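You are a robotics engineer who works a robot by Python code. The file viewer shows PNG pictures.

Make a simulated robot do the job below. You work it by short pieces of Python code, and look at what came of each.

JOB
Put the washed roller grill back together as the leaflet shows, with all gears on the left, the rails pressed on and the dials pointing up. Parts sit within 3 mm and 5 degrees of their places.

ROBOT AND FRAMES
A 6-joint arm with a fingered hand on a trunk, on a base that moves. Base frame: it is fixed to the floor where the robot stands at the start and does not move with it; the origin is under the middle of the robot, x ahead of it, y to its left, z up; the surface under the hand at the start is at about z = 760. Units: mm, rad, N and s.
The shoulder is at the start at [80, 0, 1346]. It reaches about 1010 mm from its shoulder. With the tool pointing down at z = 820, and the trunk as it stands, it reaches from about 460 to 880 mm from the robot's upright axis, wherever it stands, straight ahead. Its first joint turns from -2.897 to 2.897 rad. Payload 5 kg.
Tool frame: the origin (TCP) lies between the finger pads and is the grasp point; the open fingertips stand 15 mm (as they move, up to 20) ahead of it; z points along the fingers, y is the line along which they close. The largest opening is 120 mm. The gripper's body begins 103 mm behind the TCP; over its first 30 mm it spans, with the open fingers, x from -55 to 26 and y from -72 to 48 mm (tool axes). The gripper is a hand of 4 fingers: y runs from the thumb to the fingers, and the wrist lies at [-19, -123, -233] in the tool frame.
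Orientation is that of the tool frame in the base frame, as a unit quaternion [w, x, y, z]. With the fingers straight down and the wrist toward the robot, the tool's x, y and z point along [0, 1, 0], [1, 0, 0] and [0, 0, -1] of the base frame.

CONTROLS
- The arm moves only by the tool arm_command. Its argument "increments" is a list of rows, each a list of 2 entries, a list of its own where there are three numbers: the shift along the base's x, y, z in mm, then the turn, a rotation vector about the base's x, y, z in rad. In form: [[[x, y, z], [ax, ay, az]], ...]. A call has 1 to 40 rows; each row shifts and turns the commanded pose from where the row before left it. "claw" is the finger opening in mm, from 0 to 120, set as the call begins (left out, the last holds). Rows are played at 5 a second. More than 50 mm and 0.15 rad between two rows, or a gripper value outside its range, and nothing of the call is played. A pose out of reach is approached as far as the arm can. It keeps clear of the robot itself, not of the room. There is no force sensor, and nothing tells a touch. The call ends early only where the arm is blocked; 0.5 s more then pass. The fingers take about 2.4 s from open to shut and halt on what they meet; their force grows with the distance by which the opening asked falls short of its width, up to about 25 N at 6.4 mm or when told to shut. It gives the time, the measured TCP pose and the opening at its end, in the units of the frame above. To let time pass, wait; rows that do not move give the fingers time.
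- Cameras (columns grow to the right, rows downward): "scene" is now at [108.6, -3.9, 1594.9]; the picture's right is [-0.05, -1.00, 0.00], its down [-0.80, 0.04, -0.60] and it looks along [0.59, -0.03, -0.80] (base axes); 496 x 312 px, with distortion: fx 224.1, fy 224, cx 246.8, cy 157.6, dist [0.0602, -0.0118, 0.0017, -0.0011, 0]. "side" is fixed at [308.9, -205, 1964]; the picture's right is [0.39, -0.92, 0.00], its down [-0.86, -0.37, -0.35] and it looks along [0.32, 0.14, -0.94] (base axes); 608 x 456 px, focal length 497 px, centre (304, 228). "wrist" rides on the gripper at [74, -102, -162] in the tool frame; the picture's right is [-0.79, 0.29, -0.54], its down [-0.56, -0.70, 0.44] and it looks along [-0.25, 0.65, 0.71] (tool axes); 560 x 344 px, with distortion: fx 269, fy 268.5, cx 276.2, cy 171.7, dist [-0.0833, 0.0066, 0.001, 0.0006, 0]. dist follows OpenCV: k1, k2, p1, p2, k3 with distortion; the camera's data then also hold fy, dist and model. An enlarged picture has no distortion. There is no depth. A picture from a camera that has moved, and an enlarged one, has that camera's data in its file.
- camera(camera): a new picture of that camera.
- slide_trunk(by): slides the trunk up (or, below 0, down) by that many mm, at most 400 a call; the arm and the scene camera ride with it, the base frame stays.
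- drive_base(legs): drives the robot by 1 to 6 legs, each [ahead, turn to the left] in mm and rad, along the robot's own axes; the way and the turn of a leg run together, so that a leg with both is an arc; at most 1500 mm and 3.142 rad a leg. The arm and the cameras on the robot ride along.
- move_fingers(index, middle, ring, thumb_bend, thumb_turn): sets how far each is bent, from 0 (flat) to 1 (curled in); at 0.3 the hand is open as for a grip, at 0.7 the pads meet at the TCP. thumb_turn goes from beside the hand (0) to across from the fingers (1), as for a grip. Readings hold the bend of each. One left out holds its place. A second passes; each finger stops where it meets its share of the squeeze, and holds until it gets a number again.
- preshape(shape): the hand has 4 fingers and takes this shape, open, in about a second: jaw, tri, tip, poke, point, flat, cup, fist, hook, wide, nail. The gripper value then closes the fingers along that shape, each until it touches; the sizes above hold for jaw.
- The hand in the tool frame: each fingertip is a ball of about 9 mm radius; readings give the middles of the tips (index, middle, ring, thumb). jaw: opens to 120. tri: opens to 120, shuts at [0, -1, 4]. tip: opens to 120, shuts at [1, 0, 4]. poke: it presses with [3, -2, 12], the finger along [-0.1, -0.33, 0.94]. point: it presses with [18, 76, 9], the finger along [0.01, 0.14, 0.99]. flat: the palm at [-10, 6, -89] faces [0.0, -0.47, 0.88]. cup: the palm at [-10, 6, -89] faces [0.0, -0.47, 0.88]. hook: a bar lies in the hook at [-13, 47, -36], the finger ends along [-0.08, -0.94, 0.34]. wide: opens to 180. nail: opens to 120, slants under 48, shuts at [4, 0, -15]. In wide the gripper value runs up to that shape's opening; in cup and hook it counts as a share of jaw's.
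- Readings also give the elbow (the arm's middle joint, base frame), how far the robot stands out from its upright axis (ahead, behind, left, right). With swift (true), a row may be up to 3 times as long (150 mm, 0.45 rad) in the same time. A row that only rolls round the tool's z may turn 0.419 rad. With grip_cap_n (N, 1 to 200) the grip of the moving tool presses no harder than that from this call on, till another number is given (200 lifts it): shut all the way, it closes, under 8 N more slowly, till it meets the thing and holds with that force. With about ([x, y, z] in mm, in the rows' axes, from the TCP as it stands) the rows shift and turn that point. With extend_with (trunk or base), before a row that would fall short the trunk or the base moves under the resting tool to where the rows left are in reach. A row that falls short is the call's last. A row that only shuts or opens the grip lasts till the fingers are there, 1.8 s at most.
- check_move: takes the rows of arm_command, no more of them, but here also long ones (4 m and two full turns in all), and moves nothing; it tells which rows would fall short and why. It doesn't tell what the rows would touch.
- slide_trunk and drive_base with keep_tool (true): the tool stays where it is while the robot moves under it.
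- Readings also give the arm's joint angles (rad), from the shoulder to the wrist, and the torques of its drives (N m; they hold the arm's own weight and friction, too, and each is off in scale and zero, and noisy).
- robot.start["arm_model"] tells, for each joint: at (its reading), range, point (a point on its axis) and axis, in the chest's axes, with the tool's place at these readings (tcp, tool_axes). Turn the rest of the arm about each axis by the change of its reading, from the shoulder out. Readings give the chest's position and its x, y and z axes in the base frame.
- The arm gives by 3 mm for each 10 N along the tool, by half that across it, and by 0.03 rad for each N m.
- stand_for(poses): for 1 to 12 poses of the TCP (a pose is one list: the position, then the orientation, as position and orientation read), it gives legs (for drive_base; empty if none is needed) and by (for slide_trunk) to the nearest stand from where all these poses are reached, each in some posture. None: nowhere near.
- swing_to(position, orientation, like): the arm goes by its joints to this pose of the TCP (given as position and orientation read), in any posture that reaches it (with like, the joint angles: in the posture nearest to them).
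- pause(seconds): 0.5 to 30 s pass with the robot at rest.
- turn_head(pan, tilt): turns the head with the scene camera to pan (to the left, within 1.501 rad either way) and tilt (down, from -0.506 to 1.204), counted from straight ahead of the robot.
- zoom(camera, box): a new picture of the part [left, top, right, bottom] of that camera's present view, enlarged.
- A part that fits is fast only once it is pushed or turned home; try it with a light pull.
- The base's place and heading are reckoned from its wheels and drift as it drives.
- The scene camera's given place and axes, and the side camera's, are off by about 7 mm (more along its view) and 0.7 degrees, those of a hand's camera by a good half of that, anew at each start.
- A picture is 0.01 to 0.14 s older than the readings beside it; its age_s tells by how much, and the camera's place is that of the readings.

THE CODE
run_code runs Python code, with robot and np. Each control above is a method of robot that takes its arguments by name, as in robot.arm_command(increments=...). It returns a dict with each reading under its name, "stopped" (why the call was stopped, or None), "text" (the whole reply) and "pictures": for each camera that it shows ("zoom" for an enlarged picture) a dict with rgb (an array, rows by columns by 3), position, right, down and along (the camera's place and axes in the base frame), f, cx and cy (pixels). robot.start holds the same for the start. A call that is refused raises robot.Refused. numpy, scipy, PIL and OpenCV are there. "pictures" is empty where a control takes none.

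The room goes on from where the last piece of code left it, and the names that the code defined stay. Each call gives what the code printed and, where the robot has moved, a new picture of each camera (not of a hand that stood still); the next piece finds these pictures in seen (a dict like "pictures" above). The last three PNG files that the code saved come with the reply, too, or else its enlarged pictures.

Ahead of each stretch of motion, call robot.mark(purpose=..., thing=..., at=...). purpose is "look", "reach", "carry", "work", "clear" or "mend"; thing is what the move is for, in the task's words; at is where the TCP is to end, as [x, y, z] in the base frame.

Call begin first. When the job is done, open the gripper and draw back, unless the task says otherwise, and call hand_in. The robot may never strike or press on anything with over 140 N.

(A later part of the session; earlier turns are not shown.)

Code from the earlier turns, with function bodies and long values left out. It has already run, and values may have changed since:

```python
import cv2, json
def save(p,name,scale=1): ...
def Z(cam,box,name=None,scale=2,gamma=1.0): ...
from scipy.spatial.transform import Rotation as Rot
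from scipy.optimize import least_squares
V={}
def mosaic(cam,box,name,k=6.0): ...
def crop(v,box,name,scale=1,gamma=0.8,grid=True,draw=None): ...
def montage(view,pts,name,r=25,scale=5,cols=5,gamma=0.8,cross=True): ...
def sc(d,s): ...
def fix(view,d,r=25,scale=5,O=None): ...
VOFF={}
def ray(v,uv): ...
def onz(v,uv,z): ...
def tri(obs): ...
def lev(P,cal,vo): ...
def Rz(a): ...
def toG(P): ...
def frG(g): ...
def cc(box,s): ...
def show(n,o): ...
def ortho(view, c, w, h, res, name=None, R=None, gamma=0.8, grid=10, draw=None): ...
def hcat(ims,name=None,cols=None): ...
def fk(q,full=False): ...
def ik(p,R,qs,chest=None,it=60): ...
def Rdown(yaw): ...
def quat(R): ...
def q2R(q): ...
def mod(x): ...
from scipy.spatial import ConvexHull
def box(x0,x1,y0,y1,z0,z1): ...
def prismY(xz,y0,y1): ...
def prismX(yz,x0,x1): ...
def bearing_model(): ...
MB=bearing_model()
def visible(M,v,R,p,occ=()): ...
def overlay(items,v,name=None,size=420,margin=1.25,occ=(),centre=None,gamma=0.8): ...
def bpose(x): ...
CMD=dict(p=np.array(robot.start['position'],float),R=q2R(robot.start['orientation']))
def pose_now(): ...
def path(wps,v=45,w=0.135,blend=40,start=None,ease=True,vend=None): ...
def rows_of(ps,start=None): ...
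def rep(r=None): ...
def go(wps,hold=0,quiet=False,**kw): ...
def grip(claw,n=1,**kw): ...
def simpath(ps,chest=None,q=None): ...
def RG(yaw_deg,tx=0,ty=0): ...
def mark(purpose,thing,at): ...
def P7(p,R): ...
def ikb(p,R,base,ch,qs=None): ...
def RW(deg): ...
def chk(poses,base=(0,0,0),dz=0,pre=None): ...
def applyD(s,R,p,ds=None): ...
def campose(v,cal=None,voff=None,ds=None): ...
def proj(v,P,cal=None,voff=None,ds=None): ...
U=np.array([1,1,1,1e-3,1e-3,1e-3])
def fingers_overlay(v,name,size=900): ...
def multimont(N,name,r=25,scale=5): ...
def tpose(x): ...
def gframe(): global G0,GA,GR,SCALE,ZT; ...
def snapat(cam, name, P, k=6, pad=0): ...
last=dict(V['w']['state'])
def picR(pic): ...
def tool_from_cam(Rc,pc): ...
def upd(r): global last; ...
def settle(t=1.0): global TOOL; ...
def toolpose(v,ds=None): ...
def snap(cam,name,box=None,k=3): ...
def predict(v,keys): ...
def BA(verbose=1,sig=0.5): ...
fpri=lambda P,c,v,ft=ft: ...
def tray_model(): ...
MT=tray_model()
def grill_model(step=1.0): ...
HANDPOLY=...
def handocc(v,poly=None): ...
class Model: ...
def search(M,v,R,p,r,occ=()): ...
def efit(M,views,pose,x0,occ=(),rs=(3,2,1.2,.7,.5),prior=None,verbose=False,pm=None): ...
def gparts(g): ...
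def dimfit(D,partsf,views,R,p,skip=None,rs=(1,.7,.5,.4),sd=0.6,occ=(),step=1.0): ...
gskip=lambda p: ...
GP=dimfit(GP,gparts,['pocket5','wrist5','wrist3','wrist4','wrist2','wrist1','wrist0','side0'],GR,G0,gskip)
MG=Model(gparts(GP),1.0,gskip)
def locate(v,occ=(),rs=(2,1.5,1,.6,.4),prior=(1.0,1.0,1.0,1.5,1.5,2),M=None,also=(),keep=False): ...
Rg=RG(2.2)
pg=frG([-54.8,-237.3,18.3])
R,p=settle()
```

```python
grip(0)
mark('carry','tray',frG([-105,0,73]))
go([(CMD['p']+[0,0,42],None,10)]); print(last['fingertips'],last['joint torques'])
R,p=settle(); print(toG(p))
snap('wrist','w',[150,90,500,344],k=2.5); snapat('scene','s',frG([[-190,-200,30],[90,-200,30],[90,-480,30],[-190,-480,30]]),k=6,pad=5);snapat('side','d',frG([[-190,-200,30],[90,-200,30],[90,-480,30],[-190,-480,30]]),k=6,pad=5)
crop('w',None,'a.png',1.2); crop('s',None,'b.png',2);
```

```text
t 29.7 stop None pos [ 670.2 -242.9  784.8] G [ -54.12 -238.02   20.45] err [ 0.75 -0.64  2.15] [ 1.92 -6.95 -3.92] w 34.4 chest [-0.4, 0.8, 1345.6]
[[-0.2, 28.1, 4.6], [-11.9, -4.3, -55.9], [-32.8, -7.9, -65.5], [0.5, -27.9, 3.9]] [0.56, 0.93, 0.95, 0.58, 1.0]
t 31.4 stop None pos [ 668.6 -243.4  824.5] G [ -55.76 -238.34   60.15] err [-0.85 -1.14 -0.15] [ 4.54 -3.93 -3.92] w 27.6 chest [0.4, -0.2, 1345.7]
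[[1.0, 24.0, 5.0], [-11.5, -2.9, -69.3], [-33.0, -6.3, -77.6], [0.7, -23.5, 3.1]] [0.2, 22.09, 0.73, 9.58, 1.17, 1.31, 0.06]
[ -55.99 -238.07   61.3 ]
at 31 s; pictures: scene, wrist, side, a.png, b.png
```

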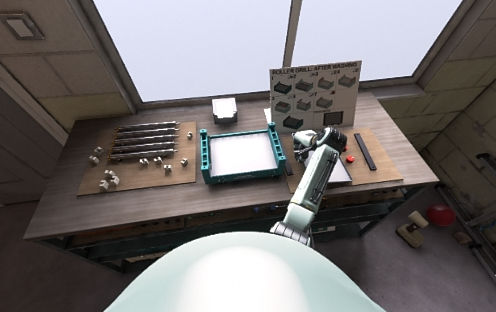

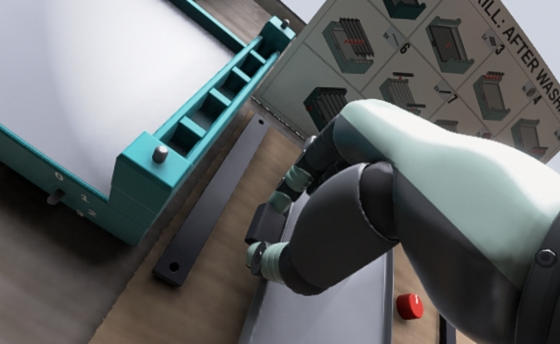

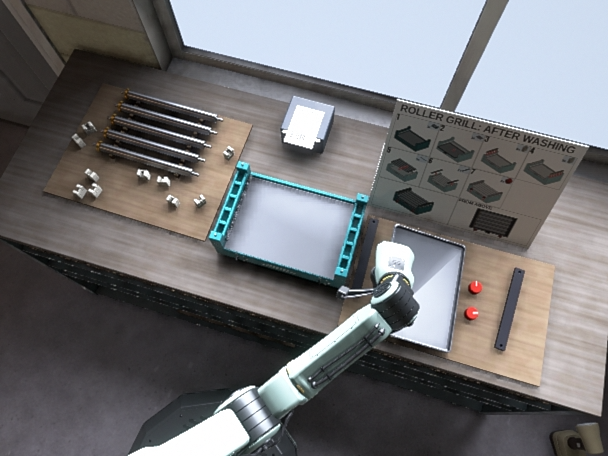

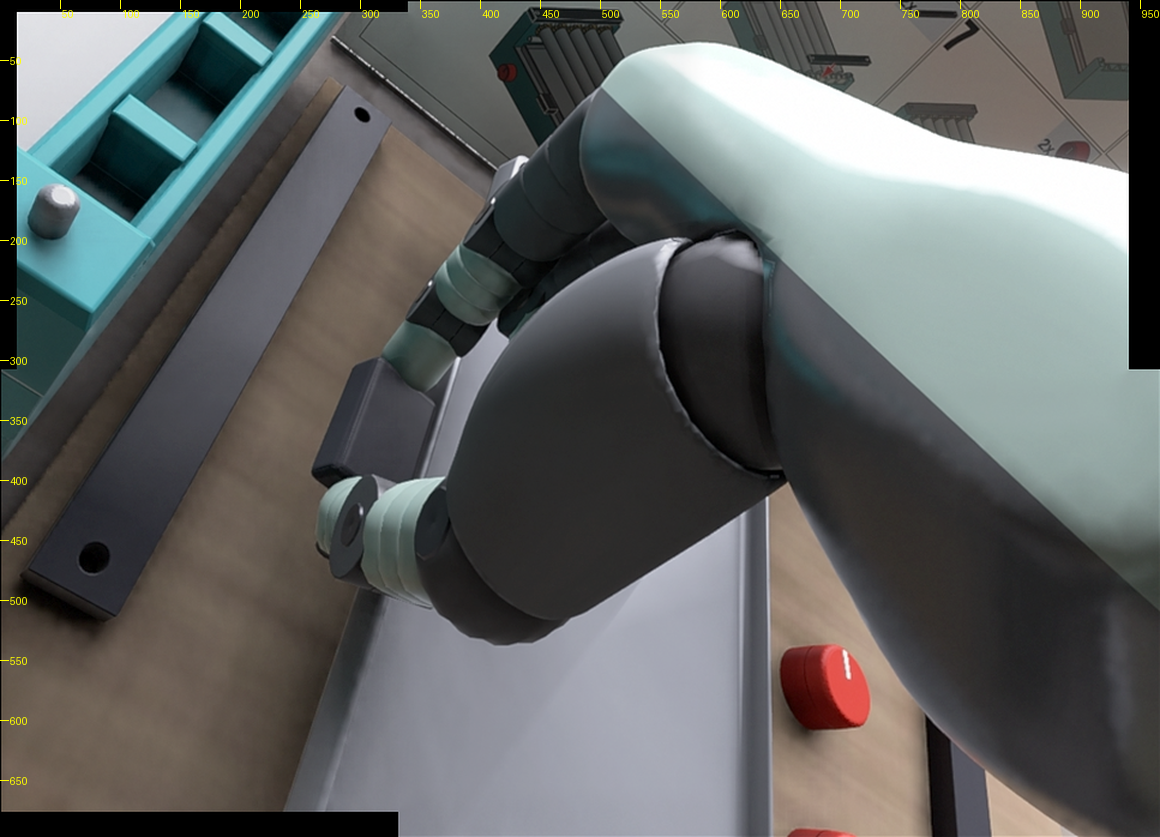

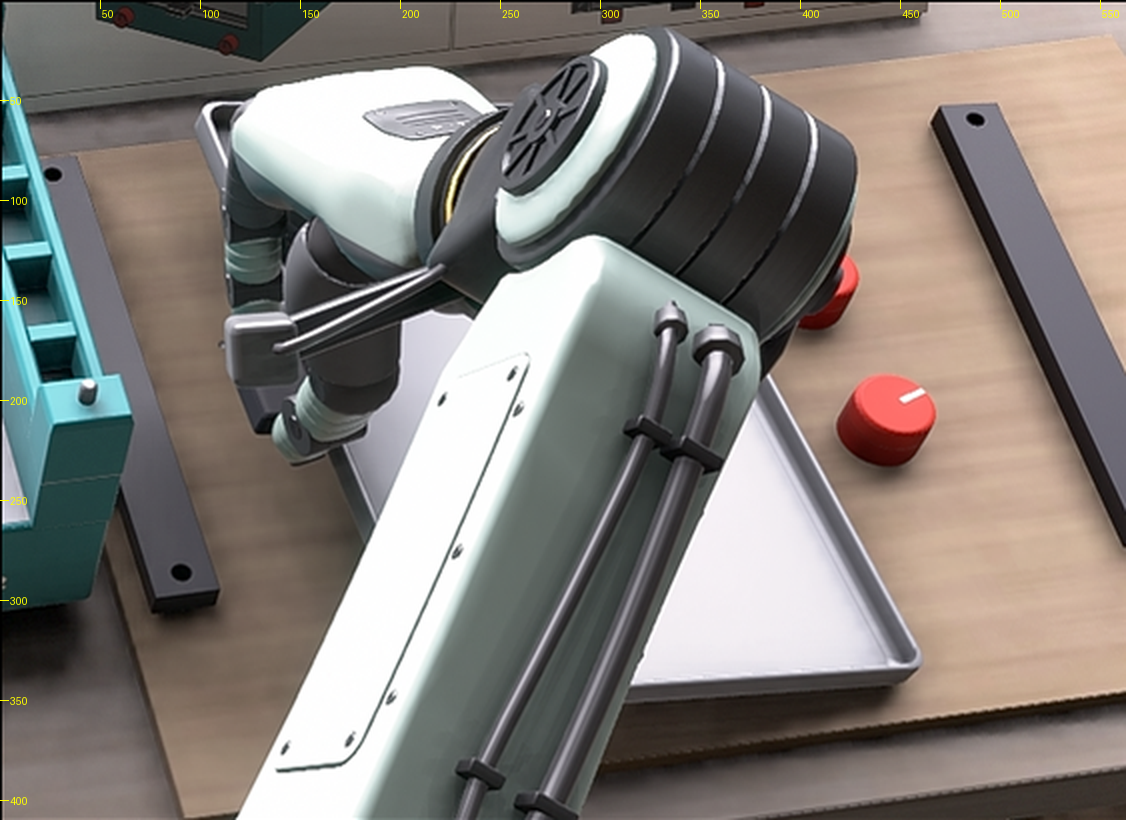

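```python
HP=np.array([-106,0,10.])  # pinch point in the tray's frame
def hang(Rt,pt):
    def f(x):  # pitch down, yaw, roll (deg), shift of the pinch
        B=Rt@np.array([[-1,0,0],[0,1,0],[0,0,-1.]])
        Q=Rot.from_rotvec(np.radians(x[1])*B[:,2]).as_matrix()@Rot.from_rotvec(np.radians(x[2])*B[:,0]).as_matrix()@B@Rot.from_rotvec([0,np.radians(x[0]),0]).as_matrix()
        return Q,pt+Rt@np.array([0,0,4.5])+B@x[3:]-Q@HP
    return f
f=hang(R,p)
xh=efit(MT,['w','d','s'],f,[11,0,0,0,0,0],occ=[handocc],rs=(4,3,2,1.2,.7),prior=[5,2,2,2,2,2],verbose=True); print(xh)
Q,t=f(xh); print(toG(np.array([[94,135,0],[94,-135,0],[-94,135,0],[-94,-135,0]])@Q.T+t))
hcat([overlay([(MT,Q,t)],v,size=750,margin=1.05) for v in('d','s')],'a.png');
```

```text
med 0.056 n 773 q 0.21 sd [0.09 0.06 0.12 0.12 0.18 0.38]
[11.56  0.21 -0.75  1.05 -0.16 -1.37]
[[  86.12 -427.48    4.24]
 [-183.66 -438.19    6.28]
 [  79.1  -243.49   42.19]
 [-190.68 -254.2    44.23]]
at 31 s; pictures: a.png
```

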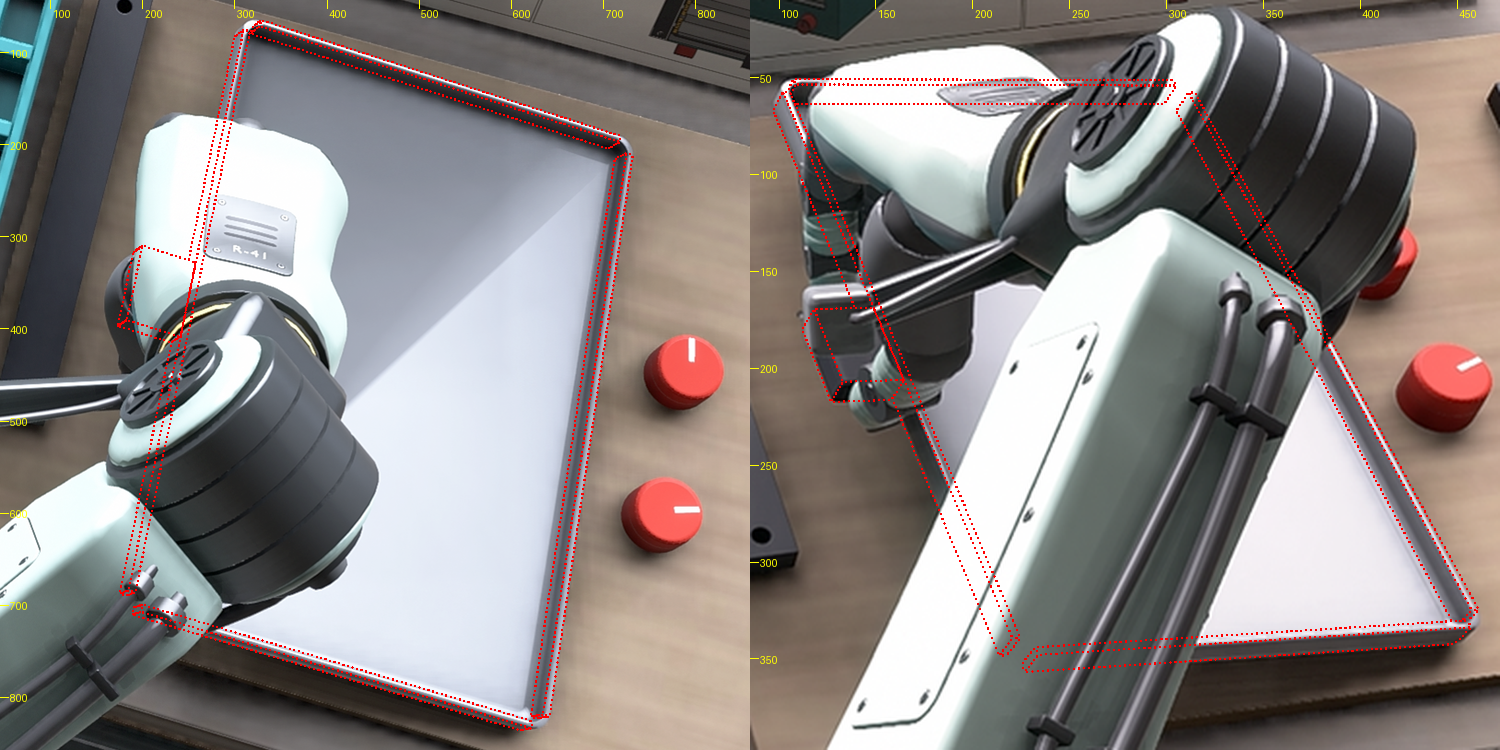

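```python
print(RG(90,0,20)[:,2],RG(90,0,20)[:,0])
K={'lift':(frG([-55,-320,275]),0),'mid':(frG([-140,-200,280]),45),'K1':(frG([-115,0,275]),90),'K1b':(frG([-195,0,238]),90),'K1c':(frG([-255,0,170]),90),'K2':(frG([-272,0,105]),90),'K2b':(frG([-230,0,80]),90),'K3':(frG([-100,0,73]),90)}
for base in[(0,0,0),(0,0,.7)]:
 for ch in(1480,1520,1555):
  for lean in(-20,0,20):
    print(base,ch,lean,{k:(round(float(m),2),round(q[1],2)) for k,(p_,y) in K.items() for m,q in [ikb(p_,RG(y,0,lean),base,ch)]}.values())
```

```text
[-0.34 -0.04 -0.94] [-0.93 -0.1   0.34]
(0, 0, 0) 1480 -20 dict_values([(0.64, np.float64(0.49)), (0.25, np.float64(0.32)), (0.02, np.float64(0.34)), (-0.01, np.float64(0.14)), (0.07, np.float64(-0.04)), (0.05, np.float64(-0.1)), (0.13, np.float64(-0.02)), (0.43, np.float64(0.28))])
(0, 0, 0) 1480 0 dict_values([(0.52, np.float64(0.62)), (0.05, np.float64(0.5)), (-0.16, np.float64(0.52)), (-0.2, np.float64(0.31)), (-0.13, np.float64(0.13)), (-0.0, np.float64(0.07)), (0.1, np.float64(0.16)), (0.32, np.float64(0.51))])
(0, 0, 0) 1480 20 dict_values([(0.47, np.float64(0.77)), (-0.05, np.float64(0.68)), (-0.26, np.float64(0.69)), (-0.33, np.float64(0.47)), (-0.27, np.float64(0.3)), (-0.14, np.float64(0.25)), (-0.01, np.float64(0.36)), (-9.0, np.float64(0.85))])
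(0, 0, 0) 1520 -20 dict_values([(0.61, np.float64(0.46)), (0.34, np.float64(0.27)), (0.09, np.float64(0.3)), (0.07, np.float64(0.1)), (0.09, np.float64(-0.06)), (0.05, np.float64(-0.1)), (0.14, np.float64(-0.01)), (0.45, np.float64(0.3))])
(0, 0, 0) 1520 0 dict_values([(0.61, np.float64(0.59)), (0.13, np.float64(0.47)), (-0.08, np.float64(0.48)), (-0.12, np.float64(0.28)), (-0.04, np.float64(0.11)), (0.09, np.float64(0.07)), (0.2, np.float64(0.17)), (0.41, np.float64(0.55))])
(0, 0, 0) 1520 20 dict_values([(0.55, np.float64(0.76)), (0.02, np.float64(0.66)), (-0.17, np.float64(0.68)), (-0.25, np.float64(0.45)), (-0.18, np.float64(0.29)), (-0.03, np.float64(0.26)), (0.11, np.float64(0.39)), (-9.0, np.float64(0.84))])
(0, 0, 0) 1555 -20 dict_values([(0.59, np.float64(0.44)), (0.39, np.float64(0.24)), (0.16, np.float64(0.27)), (0.15, np.float64(0.08)), (0.08, np.float64(-0.07)), (0.06, np.float64(-0.09)), (0.16, np.float64(0.01)), (0.49, np.float64(0.34))])
(0, 0, 0) 1555 0 dict_values([(0.69, np.float64(0.58)), (0.2, np.float64(0.44)), (-0.01, np.float64(0.46)), (-0.05, np.float64(0.26)), (0.04, np.float64(0.11)), (0.18, np.float64(0.08)), (0.29, np.float64(0.19)), (0.11, np.float64(0.65))])
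(0, 0, 0) 1555 20 dict_values([(0.45, np.float64(0.77)), (0.1, np.float64(0.66)), (-0.09, np.float64(0.67)), (-0.17, np.float64(0.44)), (-0.09, np.float64(0.29)), (0.07, np.float64(0.28)), (0.23, np.float64(0.44)), (-9.0, np.float64(0.81))])
(0, 0, 0.7) 1480 -20 dict_values([(0.73, np.float64(0.6)), (0.27, np.float64(0.42)), (-0.0, np.float64(0.42)), (-0.04, np.float64(0.23)), (0.01, np.float64(0.06)), (0.13, np.float64(0.0)), (0.23, np.float64(0.08)), (0.43, np.float64(0.38))])
(0, 0, 0.7) 1480 0 dict_values([(0.61, np.float64(0.75)), (0.09, np.float64(0.61)), (-0.16, np.float64(0.6)), (-0.22, np.float64(0.39)), (-0.16, np.float64(0.22)), (-0.03, np.float64(0.17)), (0.08, np.float64(0.26)), (0.36, np.float64(0.64))])
(0, 0, 0.7) 1480 20 dict_values([(0.24, np.float64(0.99)), (0.02, np.float64(0.84)), (-0.23, np.float64(0.79)), (-0.33, np.float64(0.55)), (-0.28, np.float64(0.39)), (-0.14, np.float64(0.34)), (0.0, np.float64(0.47)), (-9.0, np.float64(0.89))])
(0, 0, 0.7) 1520 -20 dict_values([(0.72, np.float64(0.57)), (0.35, np.float64(0.38)), (0.07, np.float64(0.38)), (0.03, np.float64(0.19)), (0.1, np.float64(0.04)), (0.15, np.float64(0.0)), (0.24, np.float64(0.09)), (0.54, np.float64(0.41))])
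(0, 0, 0.7) 1520 0 dict_values([(0.68, np.float64(0.74)), (0.17, np.float64(0.58)), (-0.08, np.float64(0.57)), (-0.14, np.float64(0.36)), (-0.07, np.float64(0.21)), (0.06, np.float64(0.17)), (0.18, np.float64(0.27)), (0.01, np.float64(0.76))])
(0, 0, 0.7) 1520 20 dict_values([(-0.09, np.float64(1.09)), (0.11, np.float64(0.83)), (-0.14, np.float64(0.79)), (-0.24, np.float64(0.54)), (-0.18, np.float64(0.38)), (-0.03, np.float64(0.36)), (0.14, np.float64(0.52)), (-9.0, np.float64(0.87))])
(0, 0, 0.7) 1555 -20 dict_values([(0.71, np.float64(0.56)), (0.42, np.float64(0.36)), (0.14, np.float64(0.36)), (0.1, np.float64(0.17)), (0.17, np.float64(0.04)), (0.16, np.float64(0.01)), (0.26, np.float64(0.11)), (0.43, np.float64(0.46))])
(0, 0, 0.7) 1555 0 dict_values([(0.59, np.float64(0.73)), (0.24, np.float64(0.57)), (-0.01, np.float64(0.55)), (-0.06, np.float64(0.35)), (0.01, np.float64(0.2)), (0.15, np.float64(0.18)), (0.28, np.float64(0.3)), (-9.0, np.float64(0.8))])
(0, 0, 0.7) 1555 20 dict_values([(-9.0, np.float64(1.07)), (0.21, np.float64(0.85)), (-0.04, np.float64(0.8)), (-0.16, np.float64(0.54)), (-0.09, np.float64(0.39)), (0.08, np.float64(0.39)), (0.14, np.float64(0.62)), (-9.0, np.float64(0.83))])
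at 31 s; pictures: none, as the robot has not moved
```

```python
def trunk(by,**kw):
    c0=np.array(last['position']); r=upd(robot.slide_trunk(by=float(by),**kw))
    if not kw.get('keep_tool'): CMD['p']=CMD['p']+[0,0,by]
    rep(); return r
t0=last['time']; trunk(110); print(last['time']-t0,last['fingertips'])
go([(frG([-55,-262,192]),None,14),(frG([-55,-300,208]),None,10),(frG([-55,-305,222]),None,6)],blend=10); print(last['fingertips'],last['joint torques'])
R,p=settle(2); print(toG(p))
def trayviews(Q,t):
    C=np.array([[a,b,7] for a in(-120,95) for b in(-135,135)])@Q.T+t
    snapat('scene','s',C,pad=12); snapat('side','d',C,k=4,pad=15); snap('wrist','w',k=1.9)
f=hang(R,p); trayviews(*f(np.array([80,0,0,1,0,-1.4])))
crop('s',None,'a.png',1.5); crop('d',None,'b.png',1.2); crop('w',None,'c.png',1);
```

```text
t 33.3 stop None pos [ 668.9 -243.5  934.4] G [ -55.47 -238.47  170.05] err [-0.55 -1.24 -0.25] [ 0.2  -2.82 -3.92] w 25.2 chest [0.6, -0.3, 1454.9]
1.8999999999999986 [[0.9, 20.1, 3.9], [-11.5, -2.9, -69.3], [-33.9, -4.2, -78.3], [0.0, -21.8, 1.7]]
t 35.6 stop None pos [ 675.4 -309.5  986. ] G [ -55.97 -304.79  221.65] err [-0.98  0.1  -0.35] [-1.31 -1.51 -3.92] w 25.2 chest [0.5, -0.3, 1454.9]
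[[0.9, 20.1, 3.9], [-11.5, -2.9, -69.3], [-33.9, -4.2, -78.3], [0.1, -22.0, 1.4]] [-0.3, 25.11, 0.36, 9.64, 1.17, 1.48, 0.04]
[ -57.03 -306.63  221.63]
at 36 s; pictures: scene, wrist, side, a.png, b.png, c.png
```

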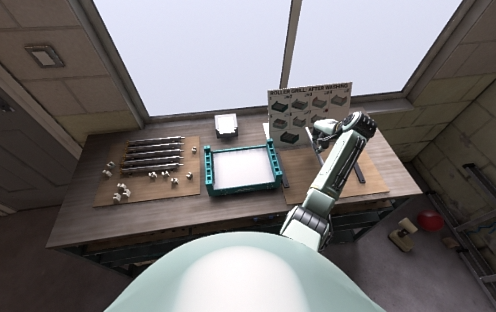

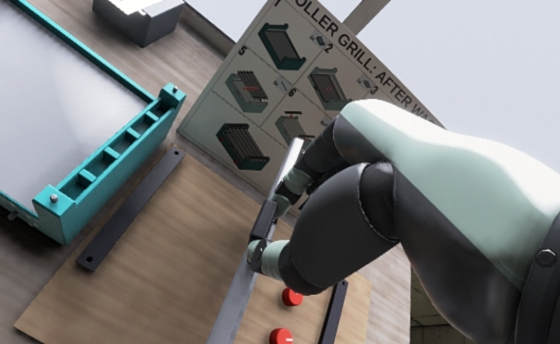

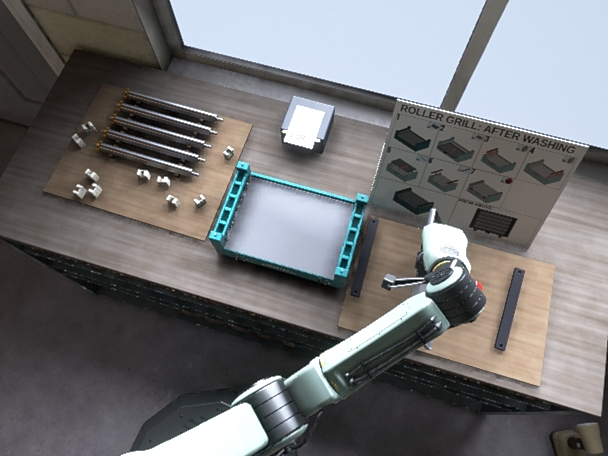

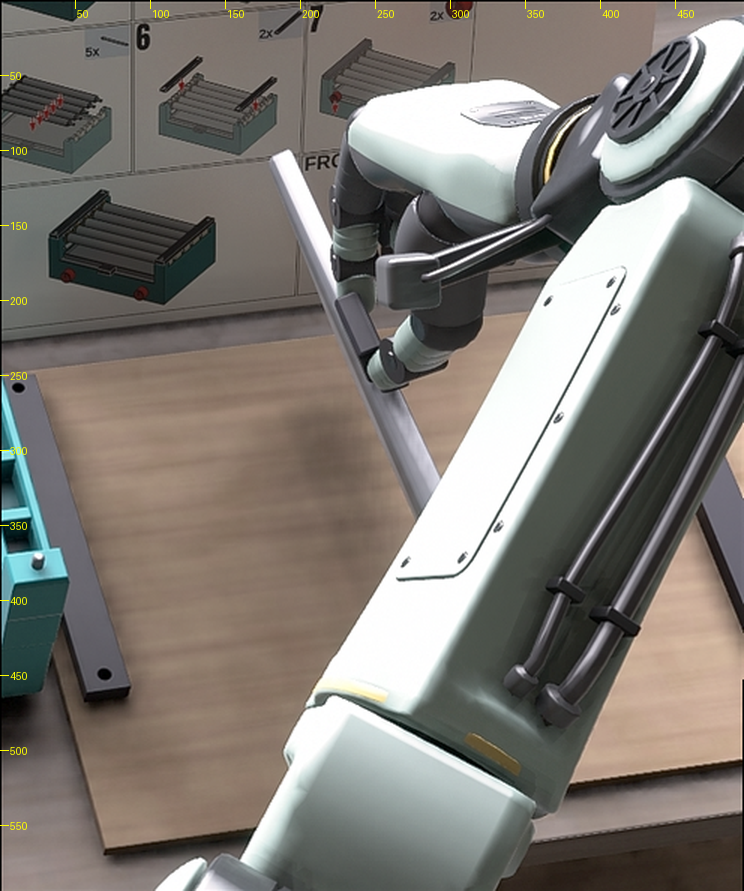

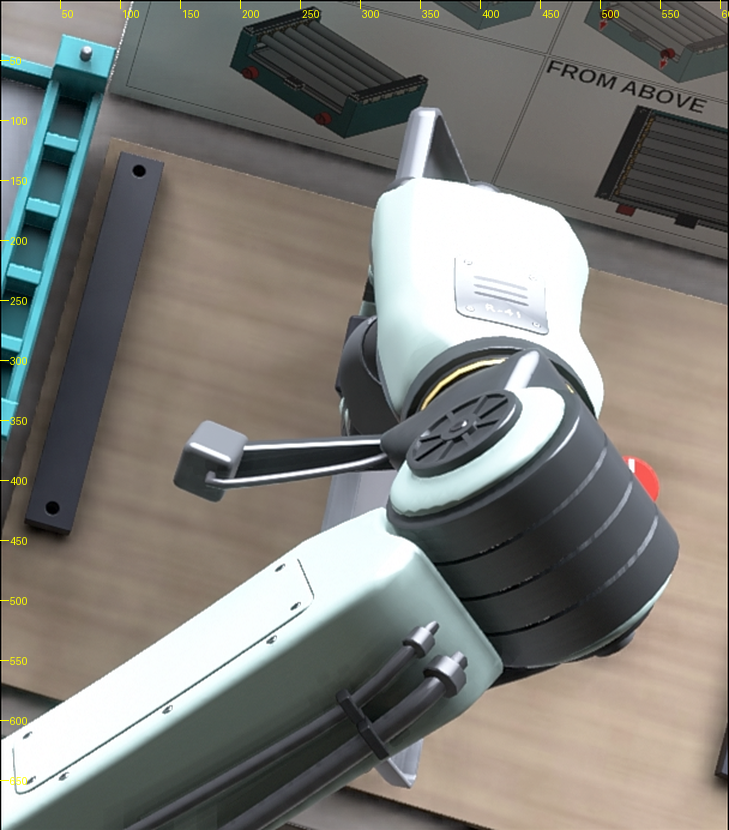

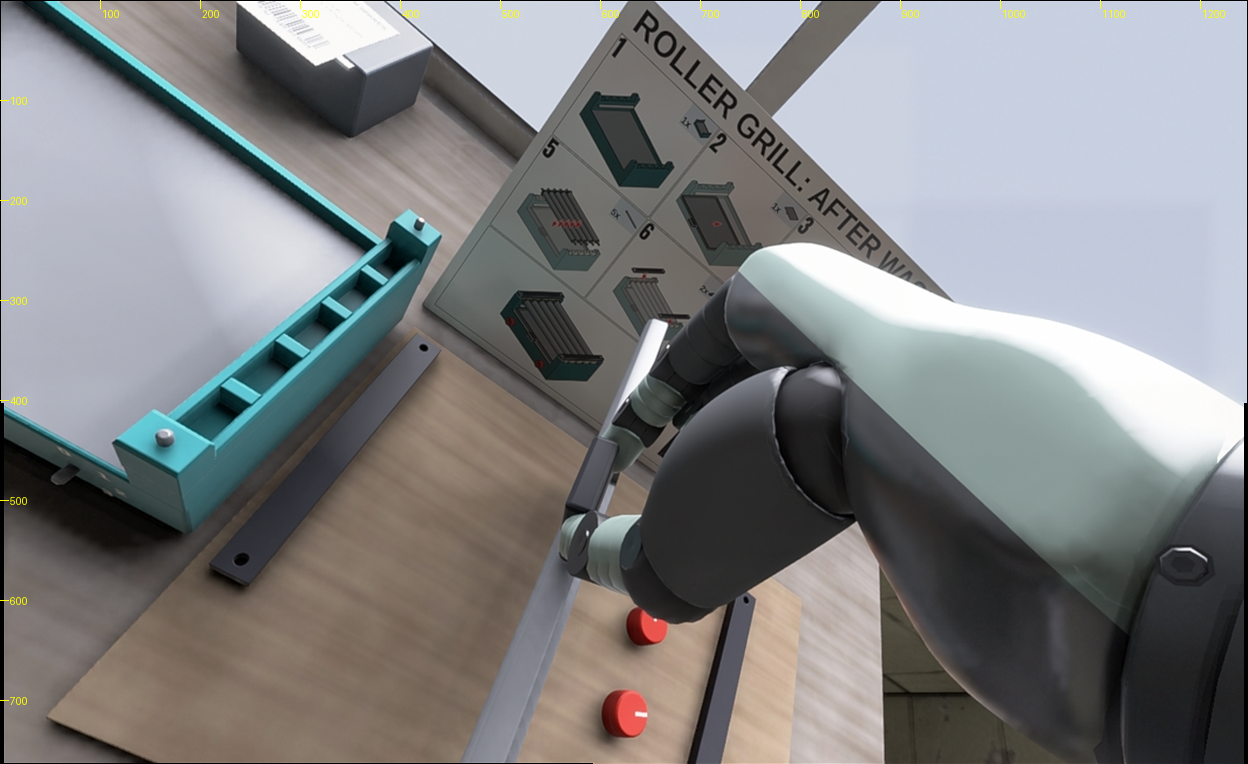

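```python
snap('wrist','w2',[225,165,318,290],k=6); a=fingers_overlay('w2',None,900)
F=np.array(last['fingertips'])@R.T+p
b=fingers_overlay('s',None,900); hcat([a,b],'a.png')
best=None
for th in(62,68,74):
    x=efit(MT,['w','d','s'],f,[th,0,0,1,0,-2],occ=[handocc],rs=(6,4,3,2,1.2,.7),prior=[8,3,3,4,2,4],verbose=True); print(x)
    if best is None or efit.q>best[0]: best=(efit.q,x)
xh=best[1]; Q,t=f(xh); print((F-t)@Q)
hcat([overlay([(MT,Q,t)],v,size=650,margin=1.05) for v in('d','s','w')],'b.png');
```

```text
[-28, 90, 577, 695] 1.487603305785124 [[317.56 255.02]
 [760.25 250.75]
 [995.66 351.74]
 [232.13 531.52]]
[195, 166, 304, 275] 8.256880733944953 [[238.14 199.41]
 [296.59 150.  ]
 [334.56 137.07]
 [262.56 243.89]]
med 0.059 n 337 q 0.11 sd [0.06 0.08 0.18 0.21 0.39 0.47]
[61.8  -0.22 -2.02 -2.93 -2.28  2.22]
med 0.066 n 439 q 0.13 sd [0.06 0.07 0.15 0.23 0.35 0.51]
[67.25 -0.29 -0.67 -2.44 -1.5   4.61]
med 0.05 n 280 q 0.08 sd [0.06 0.08 0.17 0.2  0.36 0.55]
[72.83  0.27  2.76 -0.51  0.06 -3.84]
[[-101.98   21.66    9.87]
 [-164.39   -2.13   49.61]
 [-164.01   -3.43   73.75]
 [-103.44  -20.47   11.58]]
at 36 s; pictures: a.png, b.png
```

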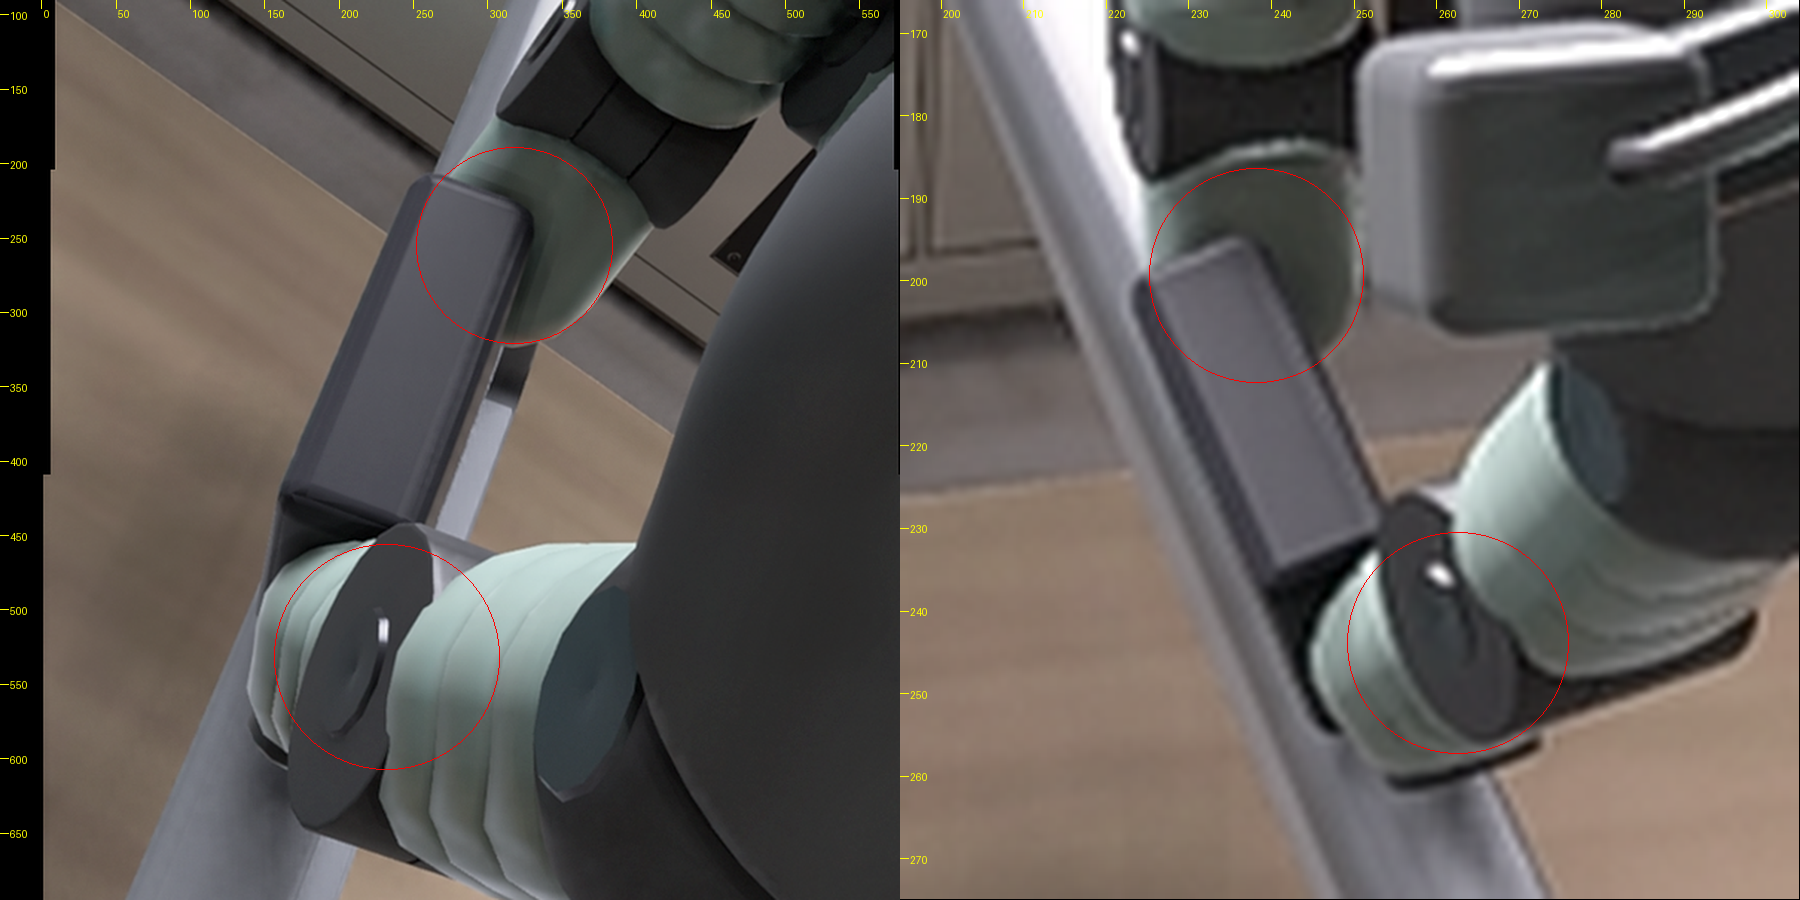

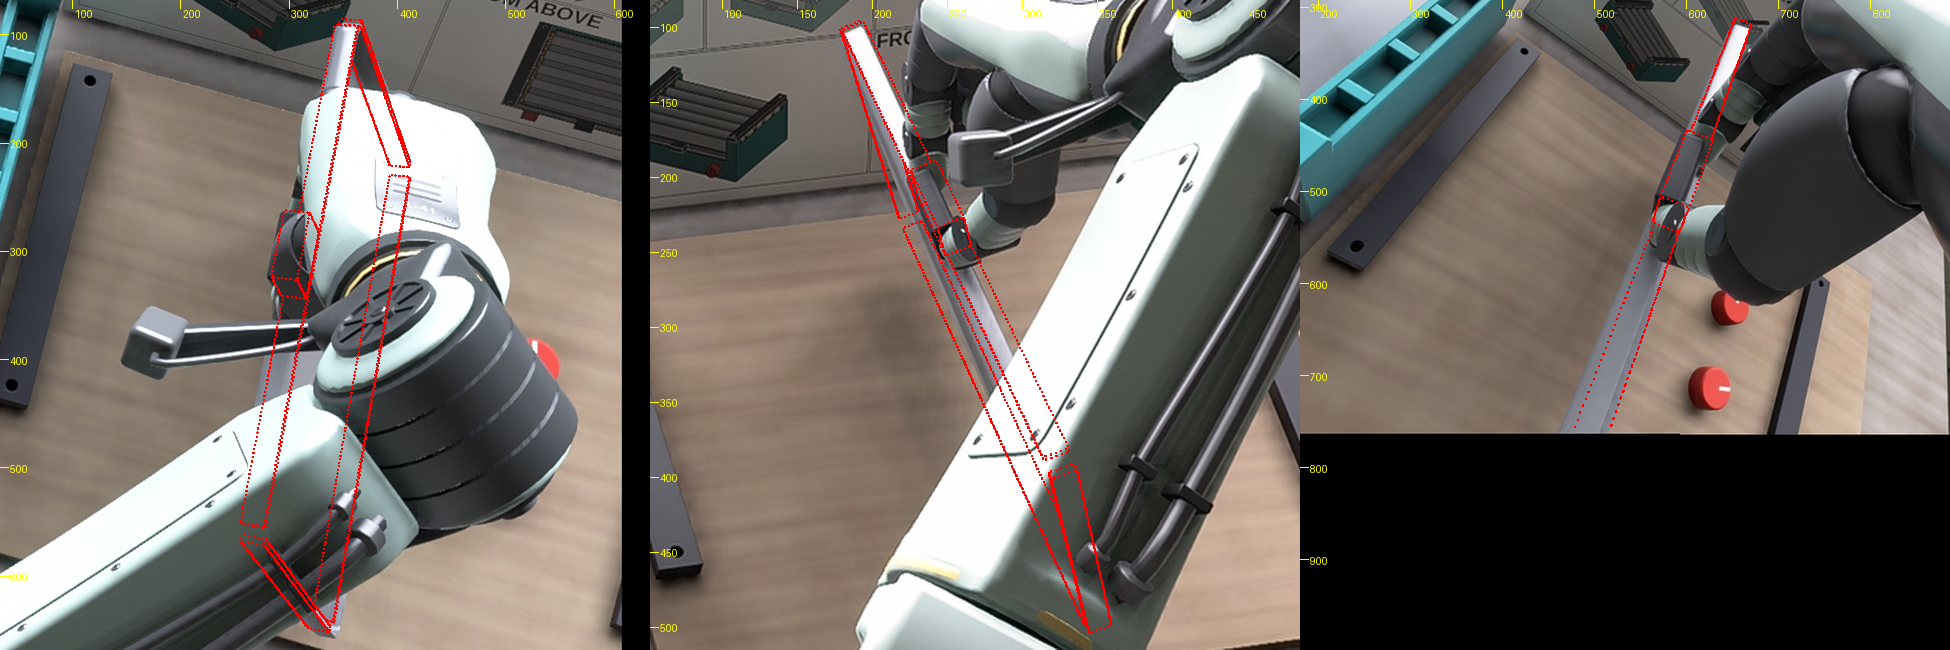

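```python
def traypts(p,R,th,lean=0):
    y=R[:,1]; ex=np.cross(y,[0,0,1]); ex/=np.linalg.norm(ex); Q=np.array([ex,y,np.cross(ex,y)]).T@Rot.from_rotvec([0,np.radians(th),0]).as_matrix()
    P=np.array([[a,b,c] for a in np.linspace(-94,94,10) for b in np.linspace(-135,135,14) for c in(0,14)])
    return (P-HP)@Q.T+p+R[:,2]*3
def boxdist(g,lo,hi): return np.linalg.norm(np.maximum(0,np.maximum(np.array(lo)-g,g-np.array(hi))),axis=1).min()
def clear(g): return min(boxdist(g,[-116,-165,0],[105,165,124]),boxdist(g,[134,-600,0],[300,-165,400]),g[:,2].min()-25)
trunk(88)
wps=[(frG([-205,-215,312]),RG(42,0,-10)),(frG([-240,-10,285]),RG(90,0,-22)),(frG([-222,0,256]),RG(90,0,-22),15)]
ps=path(wps,v=32,w=0.09,blend=60); print(len(ps),simpath(ps))
for th in(55,65,85): print(th,[round(clear(toG(traypts(a,b,th)))) for a,b in ps])
arc=[(frG([-98-200*np.cos(np.radians(a))+10*np.sin(np.radians(a)),0,61+200*np.sin(np.radians(a))+10*np.cos(np.radians(a))]),RG(90,0,-22)) for a in(65,55,45,35,25,15,8)]+[(frG([-100,0,73]),RG(90,0,-22))]
print(robot.check_move(increments=rows_of(ps+arc))['text'])
```

```text
t 37.2 stop None pos [ 674.9 -309.  1074.2] G [ -56.41 -304.24  309.85] err [-1.48  0.6  -0.15] [-1.31 -1.51 -3.92] w 25.2 chest [0.5, -1.1, 1544.6]
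21 (array([ 0.54,  0.49,  0.43,  0.38,  0.33,  0.27,  0.23,  0.18,  0.14,  0.11,  0.09,  0.07,  0.05,  0.04,  0.03,  0.01,  0.  , -0.  ,  0.03,  0.07,  0.08]), np.float64(1138.599495382517), array([ 0.42,  0.02,  0.  ,  1.97,  0.8 , -1.92, -1.91]))
55 [54, 62, 73, 85, 98, 99, 77, 52, 24, 13, 10, 7, 4, 1, 0, 0, 0, 0, 0, 0, 0]
65 [56, 67, 80, 94, 95, 74, 50, 26, 0, 0, 0, 0, 0, 0, 0, 0, 14, 28, 27, 20, 17]
85 [61, 78, 81, 62, 40, 19, 0, 0, 0, 0, 0, 10, 22, 36, 50, 62, 60, 57, 45, 33, 28]
every row is in reach
fingertips at the last pose, as now bent (base frame): [[597.0, 8.0, 834.0], [583.0, -16.0, 906.0], [601.0, -17.0, 923.0], [600.0, -34.0, 835.0]]
at 37 s; pictures: scene, wrist, side
```

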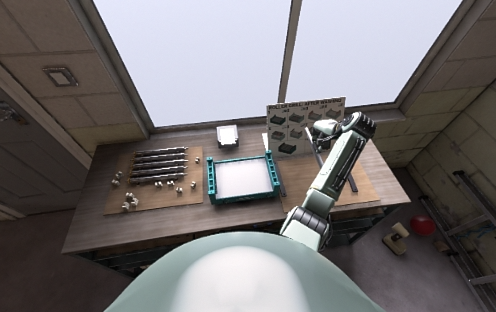

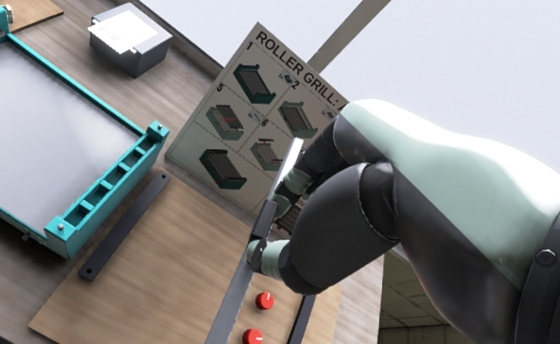

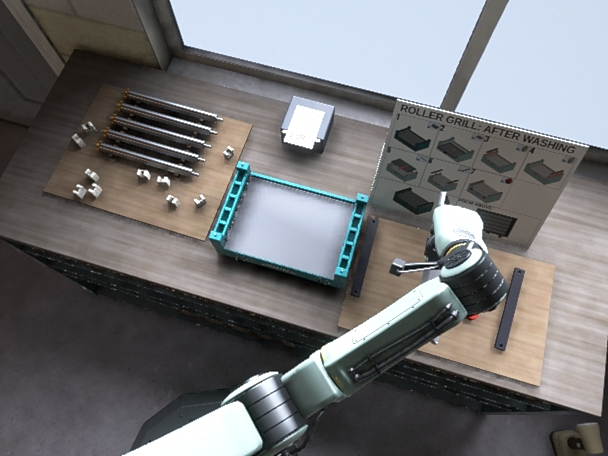

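```python
wps=[(frG([-215,-310,280]),RG(55,0,-15)),(frG([-258,-200,262]),RG(88,0,-26)),(frG([-250,0,258]),RG(90,0,-26))]
ps=path(wps,v=32,w=0.09,blend=60); print(len(ps),simpath(ps))
for th in(55,65,85): print(th,[round(clear(toG(traypts(a,b,th)))) for a,b in ps])
print(robot.check_move(increments=rows_of(ps))['text'])
```

```text
24 (array([ 0.55,  0.52,  0.48,  0.45,  0.41,  0.37,  0.32,  0.28,  0.24,  0.19,  0.15,  0.11,  0.07,  0.03, -0.  , -0.04, -0.07, -0.08, -0.07, -0.04, -0.01,
        0.03,  0.08,  0.1 ]), np.float64(1135.8753213067685), array([ 0.48, -0.07,  0.  ,  2.06,  0.83, -1.91, -1.99]))
55 [51, 56, 63, 71, 80, 91, 90, 88, 86, 83, 72, 52, 30, 4, 0, 0, 2, 14, 17, 16, 16, 15, 15, 15]
65 [54, 61, 70, 80, 80, 77, 74, 72, 70, 67, 56, 36, 15, 0, 0, 16, 32, 44, 47, 46, 46, 45, 45, 45]
85 [59, 72, 72, 68, 65, 62, 60, 57, 48, 37, 24, 20, 30, 43, 40, 38, 35, 34, 33, 32, 32, 31, 30, 30]
would fall short: row 16, 17, 18 (row 16: joint 5 at its end (1 is at the shoulder); short by 18.0 mm and 0.087 rad; another posture of the arm reaches the last pose; with extend_with the robot looks for a place from which the rows are in reach)
fingertips at the last pose, as now bent (base frame): [[448.0, -8.0, 1019.0], [429.0, -33.0, 1090.0], [446.0, -33.0, 1108.0], [451.0, -50.0, 1021.0]]
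at 37 s; pictures: scene, wrist, side
```

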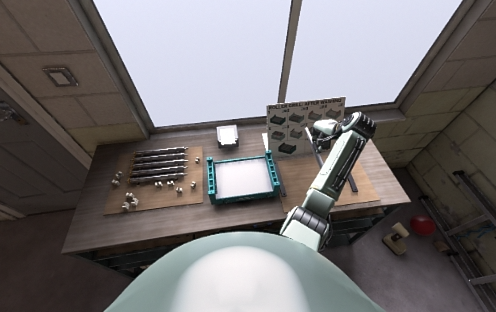

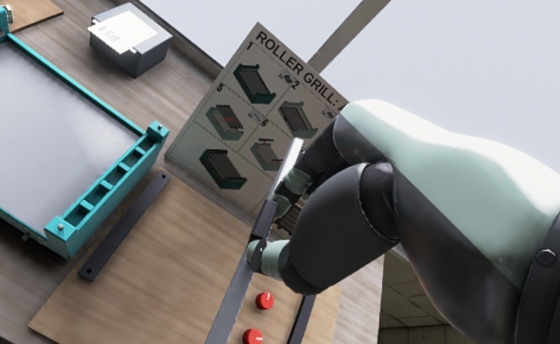

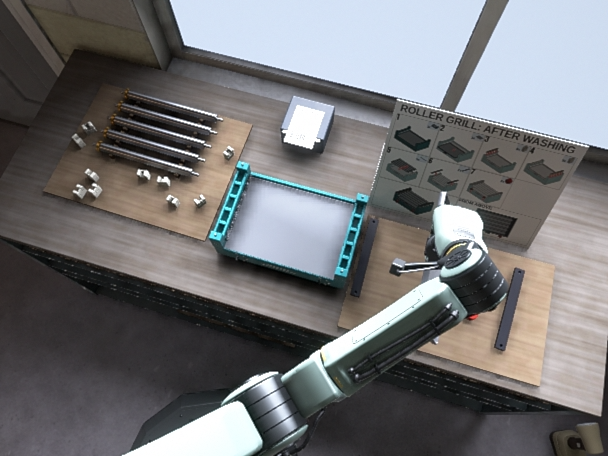

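```python
cands={
'a':[(frG([-120,-200,345]),RG(45,0,-18)),(frG([-170,0,345]),RG(90,0,-34)),(frG([-235,0,330]),RG(90,0,-34)),(frG([-235,0,258]),RG(90,0,-34))],
'b':[(frG([-225,-345,262]),RG(60,0,-22)),(frG([-255,-260,245]),RG(90,0,-36)),(frG([-245,0,255]),RG(90,0,-34))],
'c':[(frG([-230,-350,255]),RG(62,0,-25)),(frG([-258,-250,240]),RG(90,0,-40)),(frG([-250,-60,240]),RG(90,0,-38)),(frG([-235,0,256]),RG(90,0,-32))],
}
for k,wps in cands.items():
    ps=path(wps,v=32,w=0.09,blend=60); print(k,len(ps),simpath(ps)[0])
    for th in(55,65,85): print(th,[round(clear(toG(traypts(a,b,th)))) for a,b in ps])
    print(robot.check_move(increments=rows_of(ps))['text'][:150])
```

```text
a 23 [0.55 0.51 0.48 0.45 0.41 0.38 0.35 0.31 0.28 0.26 0.23 0.21 0.2  0.18 0.17 0.15 0.14 0.12 0.1  0.08 0.12 0.18 0.2 ]
55 [48, 45, 44, 44, 46, 49, 54, 60, 51, 49, 50, 50, 49, 48, 47, 47, 47, 47, 44, 34, 13, 0, 0]
65 [50, 49, 50, 53, 57, 63, 57, 38, 31, 32, 33, 33, 33, 32, 31, 31, 31, 31, 28, 29, 29, 29, 29]
85 [55, 60, 66, 61, 39, 18, 11, 13, 15, 17, 18, 19, 19, 20, 20, 21, 22, 28, 54, 82, 75, 43, 30]
every row is in reach
fingertips at the last pose, as now bent (base frame): [[464.0, -6.0, 1019.0], [435.0, -32.0, 1086.0], [449.0, -33.0, 1107.0], [
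b 27 [ 0.56  0.54  0.51  0.49  0.46  0.43  0.4   0.36  0.32  0.29  0.25  0.21  0.17  0.14  0.11  0.07  0.04  0.01 -0.02 -0.02 -0.    0.02  0.05  0.08  0.13  0.18
  0.2 ]
55 [51, 54, 59, 66, 74, 84, 80, 76, 73, 70, 67, 65, 62, 59, 42, 23, 2, 5, 16, 17, 16, 15, 13, 12, 11, 10, 9]
65 [53, 59, 66, 75, 73, 68, 64, 61, 57, 54, 52, 49, 46, 43, 39, 22, 20, 34, 33, 34, 35, 37, 38, 39, 40, 40, 39]
85 [58, 69, 68, 63, 58, 54, 50, 46, 43, 40, 37, 34, 31, 28, 26, 23, 21, 19, 19, 20, 21, 22, 23, 24, 26, 27, 27]
would fall short: row 19 (row 19: joint 5 at its end (1 is at the shoulder); short by 19.0 mm and 0.052 rad; another posture of the arm reaches the la
c 27 [0.56 0.54 0.52 0.5  0.48 0.45 0.42 0.39 0.35 0.32 0.28 0.24 0.21 0.17 0.14 0.1  0.07 0.04 0.01 0.02 0.04 0.06 0.1  0.13 0.16 0.18 0.19]
55 [51, 54, 58, 65, 73, 81, 76, 72, 69, 65, 62, 59, 56, 54, 47, 27, 3, 5, 17, 20, 19, 17, 16, 14, 10, 2, 0]
65 [53, 58, 65, 74, 70, 65, 61, 56, 53, 49, 46, 43, 40, 38, 35, 26, 20, 29, 27, 27, 27, 27, 27, 28, 32, 32, 29]
85 [58, 68, 66, 60, 55, 50, 46, 42, 38, 35, 32, 29, 26, 23, 20, 18, 16, 14, 13, 13, 13, 13, 13, 13, 17, 25, 28]
every row is in reach
fingertips at the last pose, as now bent (base frame): [[463.0, -6.0, 1017.0], [437.0, -32.0, 1085.0], [452.0, -32.0, 1105.0], [
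at 37 s; pictures: scene, wrist, side
```

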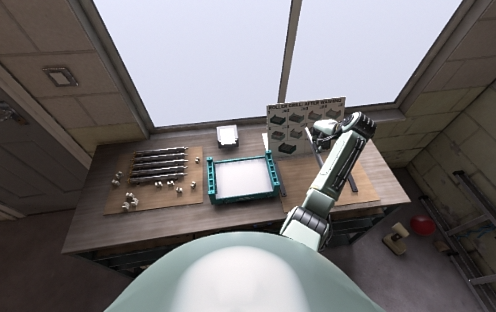

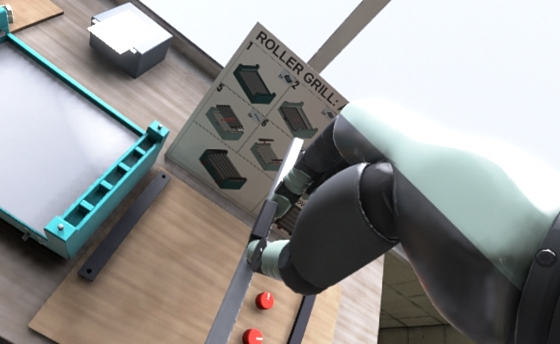

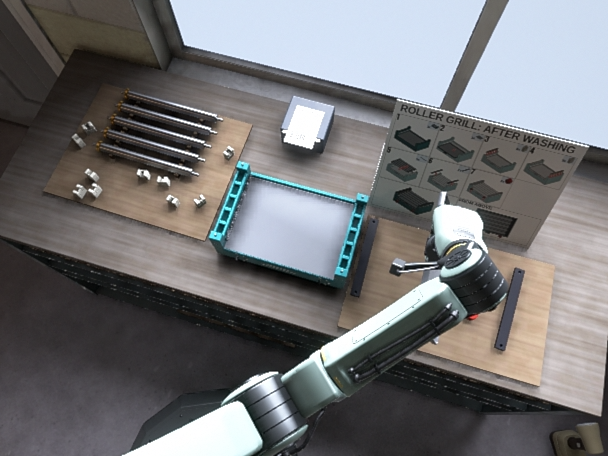

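```python
a,b,h,w=94.3,135,14,3
MH=Model([box(-a-23.5,-a,-17.2,17.2,2,h),box(-a,-a+w,-b+7,b-7,3,h)],0.7)
Rs_,ps_=toolpose('w2'); f=hang(Rs_,ps_)
def ball_occ(v):
    R_,t_=toolpose(v); F=np.array(V[v]['state']['fingertips'])[[0,3]]@R_.T+t_
    def occ(Pw,c):
        o=np.zeros(len(Pw),bool)
        for q,r in zip(F,(9.5,12)):
            for up in(0,12,24):
                qq=q-R_[:,2]*up+(q-t_)*0.012*up; d=Pw-c; L=np.linalg.norm(d,axis=1); d=d/L[:,None]; s=(qq-c)@d.T
                o|=(np.linalg.norm(c+d*s[:,None]-qq,axis=1)<r)&(s<L)
        return o
    return occ
ball_occ.perview=1
x=efit(MH,['w2','s'],f,[65,0,0,0,0,0],occ=[ball_occ],rs=(3,2,1.2,.7,.5),prior=[1,1,1.5,4,2,4],verbose=True); print(x)
Q,t=f(x); print((np.array(V['w2']['state']['fingertips'])@Rs_.T+ps_-t)@Q)
cen=np.array([[-120,-30,0],[-90,30,14]])@Q.T+t
hcat([overlay([(MH,Q,t)],v,size=850,centre=cen,gamma=.6) for v in('w2','s')],'a.png')
for base in[(0,0,0),(-80,0,0),(-150,0,0),(-100,0,.6),(0,0,.7),(0,0,1.2)]:
  for l0 in(0,-15):
    o=[]
    for th in(65,50,35,20,8):
        pp=frG([-98-200*np.cos(np.radians(th))+10*np.sin(np.radians(th)),0,61+200*np.sin(np.radians(th))+10*np.cos(np.radians(th))])
        m,q=ikb(pp,RG(90,0,l0-(65-th)),base,1545); o.append((round(float(m),2),round(float(q[1]),2)))
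    m,q=ikb(frG([-100,0,73]),RG(90,0,l0-65),base,1545); print(base,l0,o,round(m,2))
```

```text
med 0.054 n 400 q 0.25 sd [0.43 0.14 0.24 0.5  0.81 1.12]
[64.   -0.13 -0.43 -0.62 -0.52  0.13]
[[-106.7    20.61    9.98]
 [-166.87   -2.91   53.19]
 [-165.13   -4.23   77.27]
 [-108.27  -21.5    11.74]]
(0, 0, 0) 0 [(-0.06, 0.32), (0.08, 0.07), (0.0, -0.15), (-0.13, -0.28), (-0.14, -0.29)] -0.25
(0, 0, 0) -15 [(0.08, 0.18), (0.09, -0.06), (-0.1, -0.25), (-0.16, -0.31), (-0.44, -0.27)] -0.77
(-80, 0, 0) 0 [(0.06, 0.52), (0.17, 0.25), (0.18, 0.03), (0.03, -0.12), (-0.01, -0.16)] -0.38
(-80, 0, 0) -15 [(0.17, 0.37), (0.27, 0.12), (0.07, -0.08), (-0.02, -0.17), (-0.37, -0.14)] -9
(-150, 0, 0) 0 [(0.21, 0.73), (0.26, 0.42), (0.34, 0.19), (0.18, 0.03), (0.06, -0.01)] -9
(-150, 0, 0) -15 [(0.28, 0.54), (0.4, 0.28), (0.23, 0.08), (0.11, -0.03), (-0.35, -0.0)] -9
(-100, 0, 0.6) 0 [(0.11, 0.65), (0.17, 0.37), (0.3, 0.15), (0.16, 0.01), (-0.0, -0.02)] -9
(-100, 0, 0.6) -15 [(0.19, 0.49), (0.31, 0.24), (0.2, 0.05), (0.05, -0.04), (-0.38, -0.0)] -9
(0, 0, 0.7) 0 [(-0.07, 0.4), (0.04, 0.16), (0.11, -0.04), (-0.01, -0.16), (-0.1, -0.17)] -0.32
(0, 0, 0.7) -15 [(0.05, 0.27), (0.19, 0.04), (0.02, -0.13), (-0.04, -0.19), (-0.44, -0.14)] -9
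(0, 0, 1.2) 0 [(-0.03, 0.51), (0.06, 0.26), (0.21, 0.06), (0.09, -0.06), (-0.08, -0.08)] -0.43
(0, 0, 1.2) -15 [(0.07, 0.37), (0.2, 0.14), (0.12, -0.03), (-0.02, -0.1), (-0.42, -0.05)] -9
at 37 s; pictures: a.png
```

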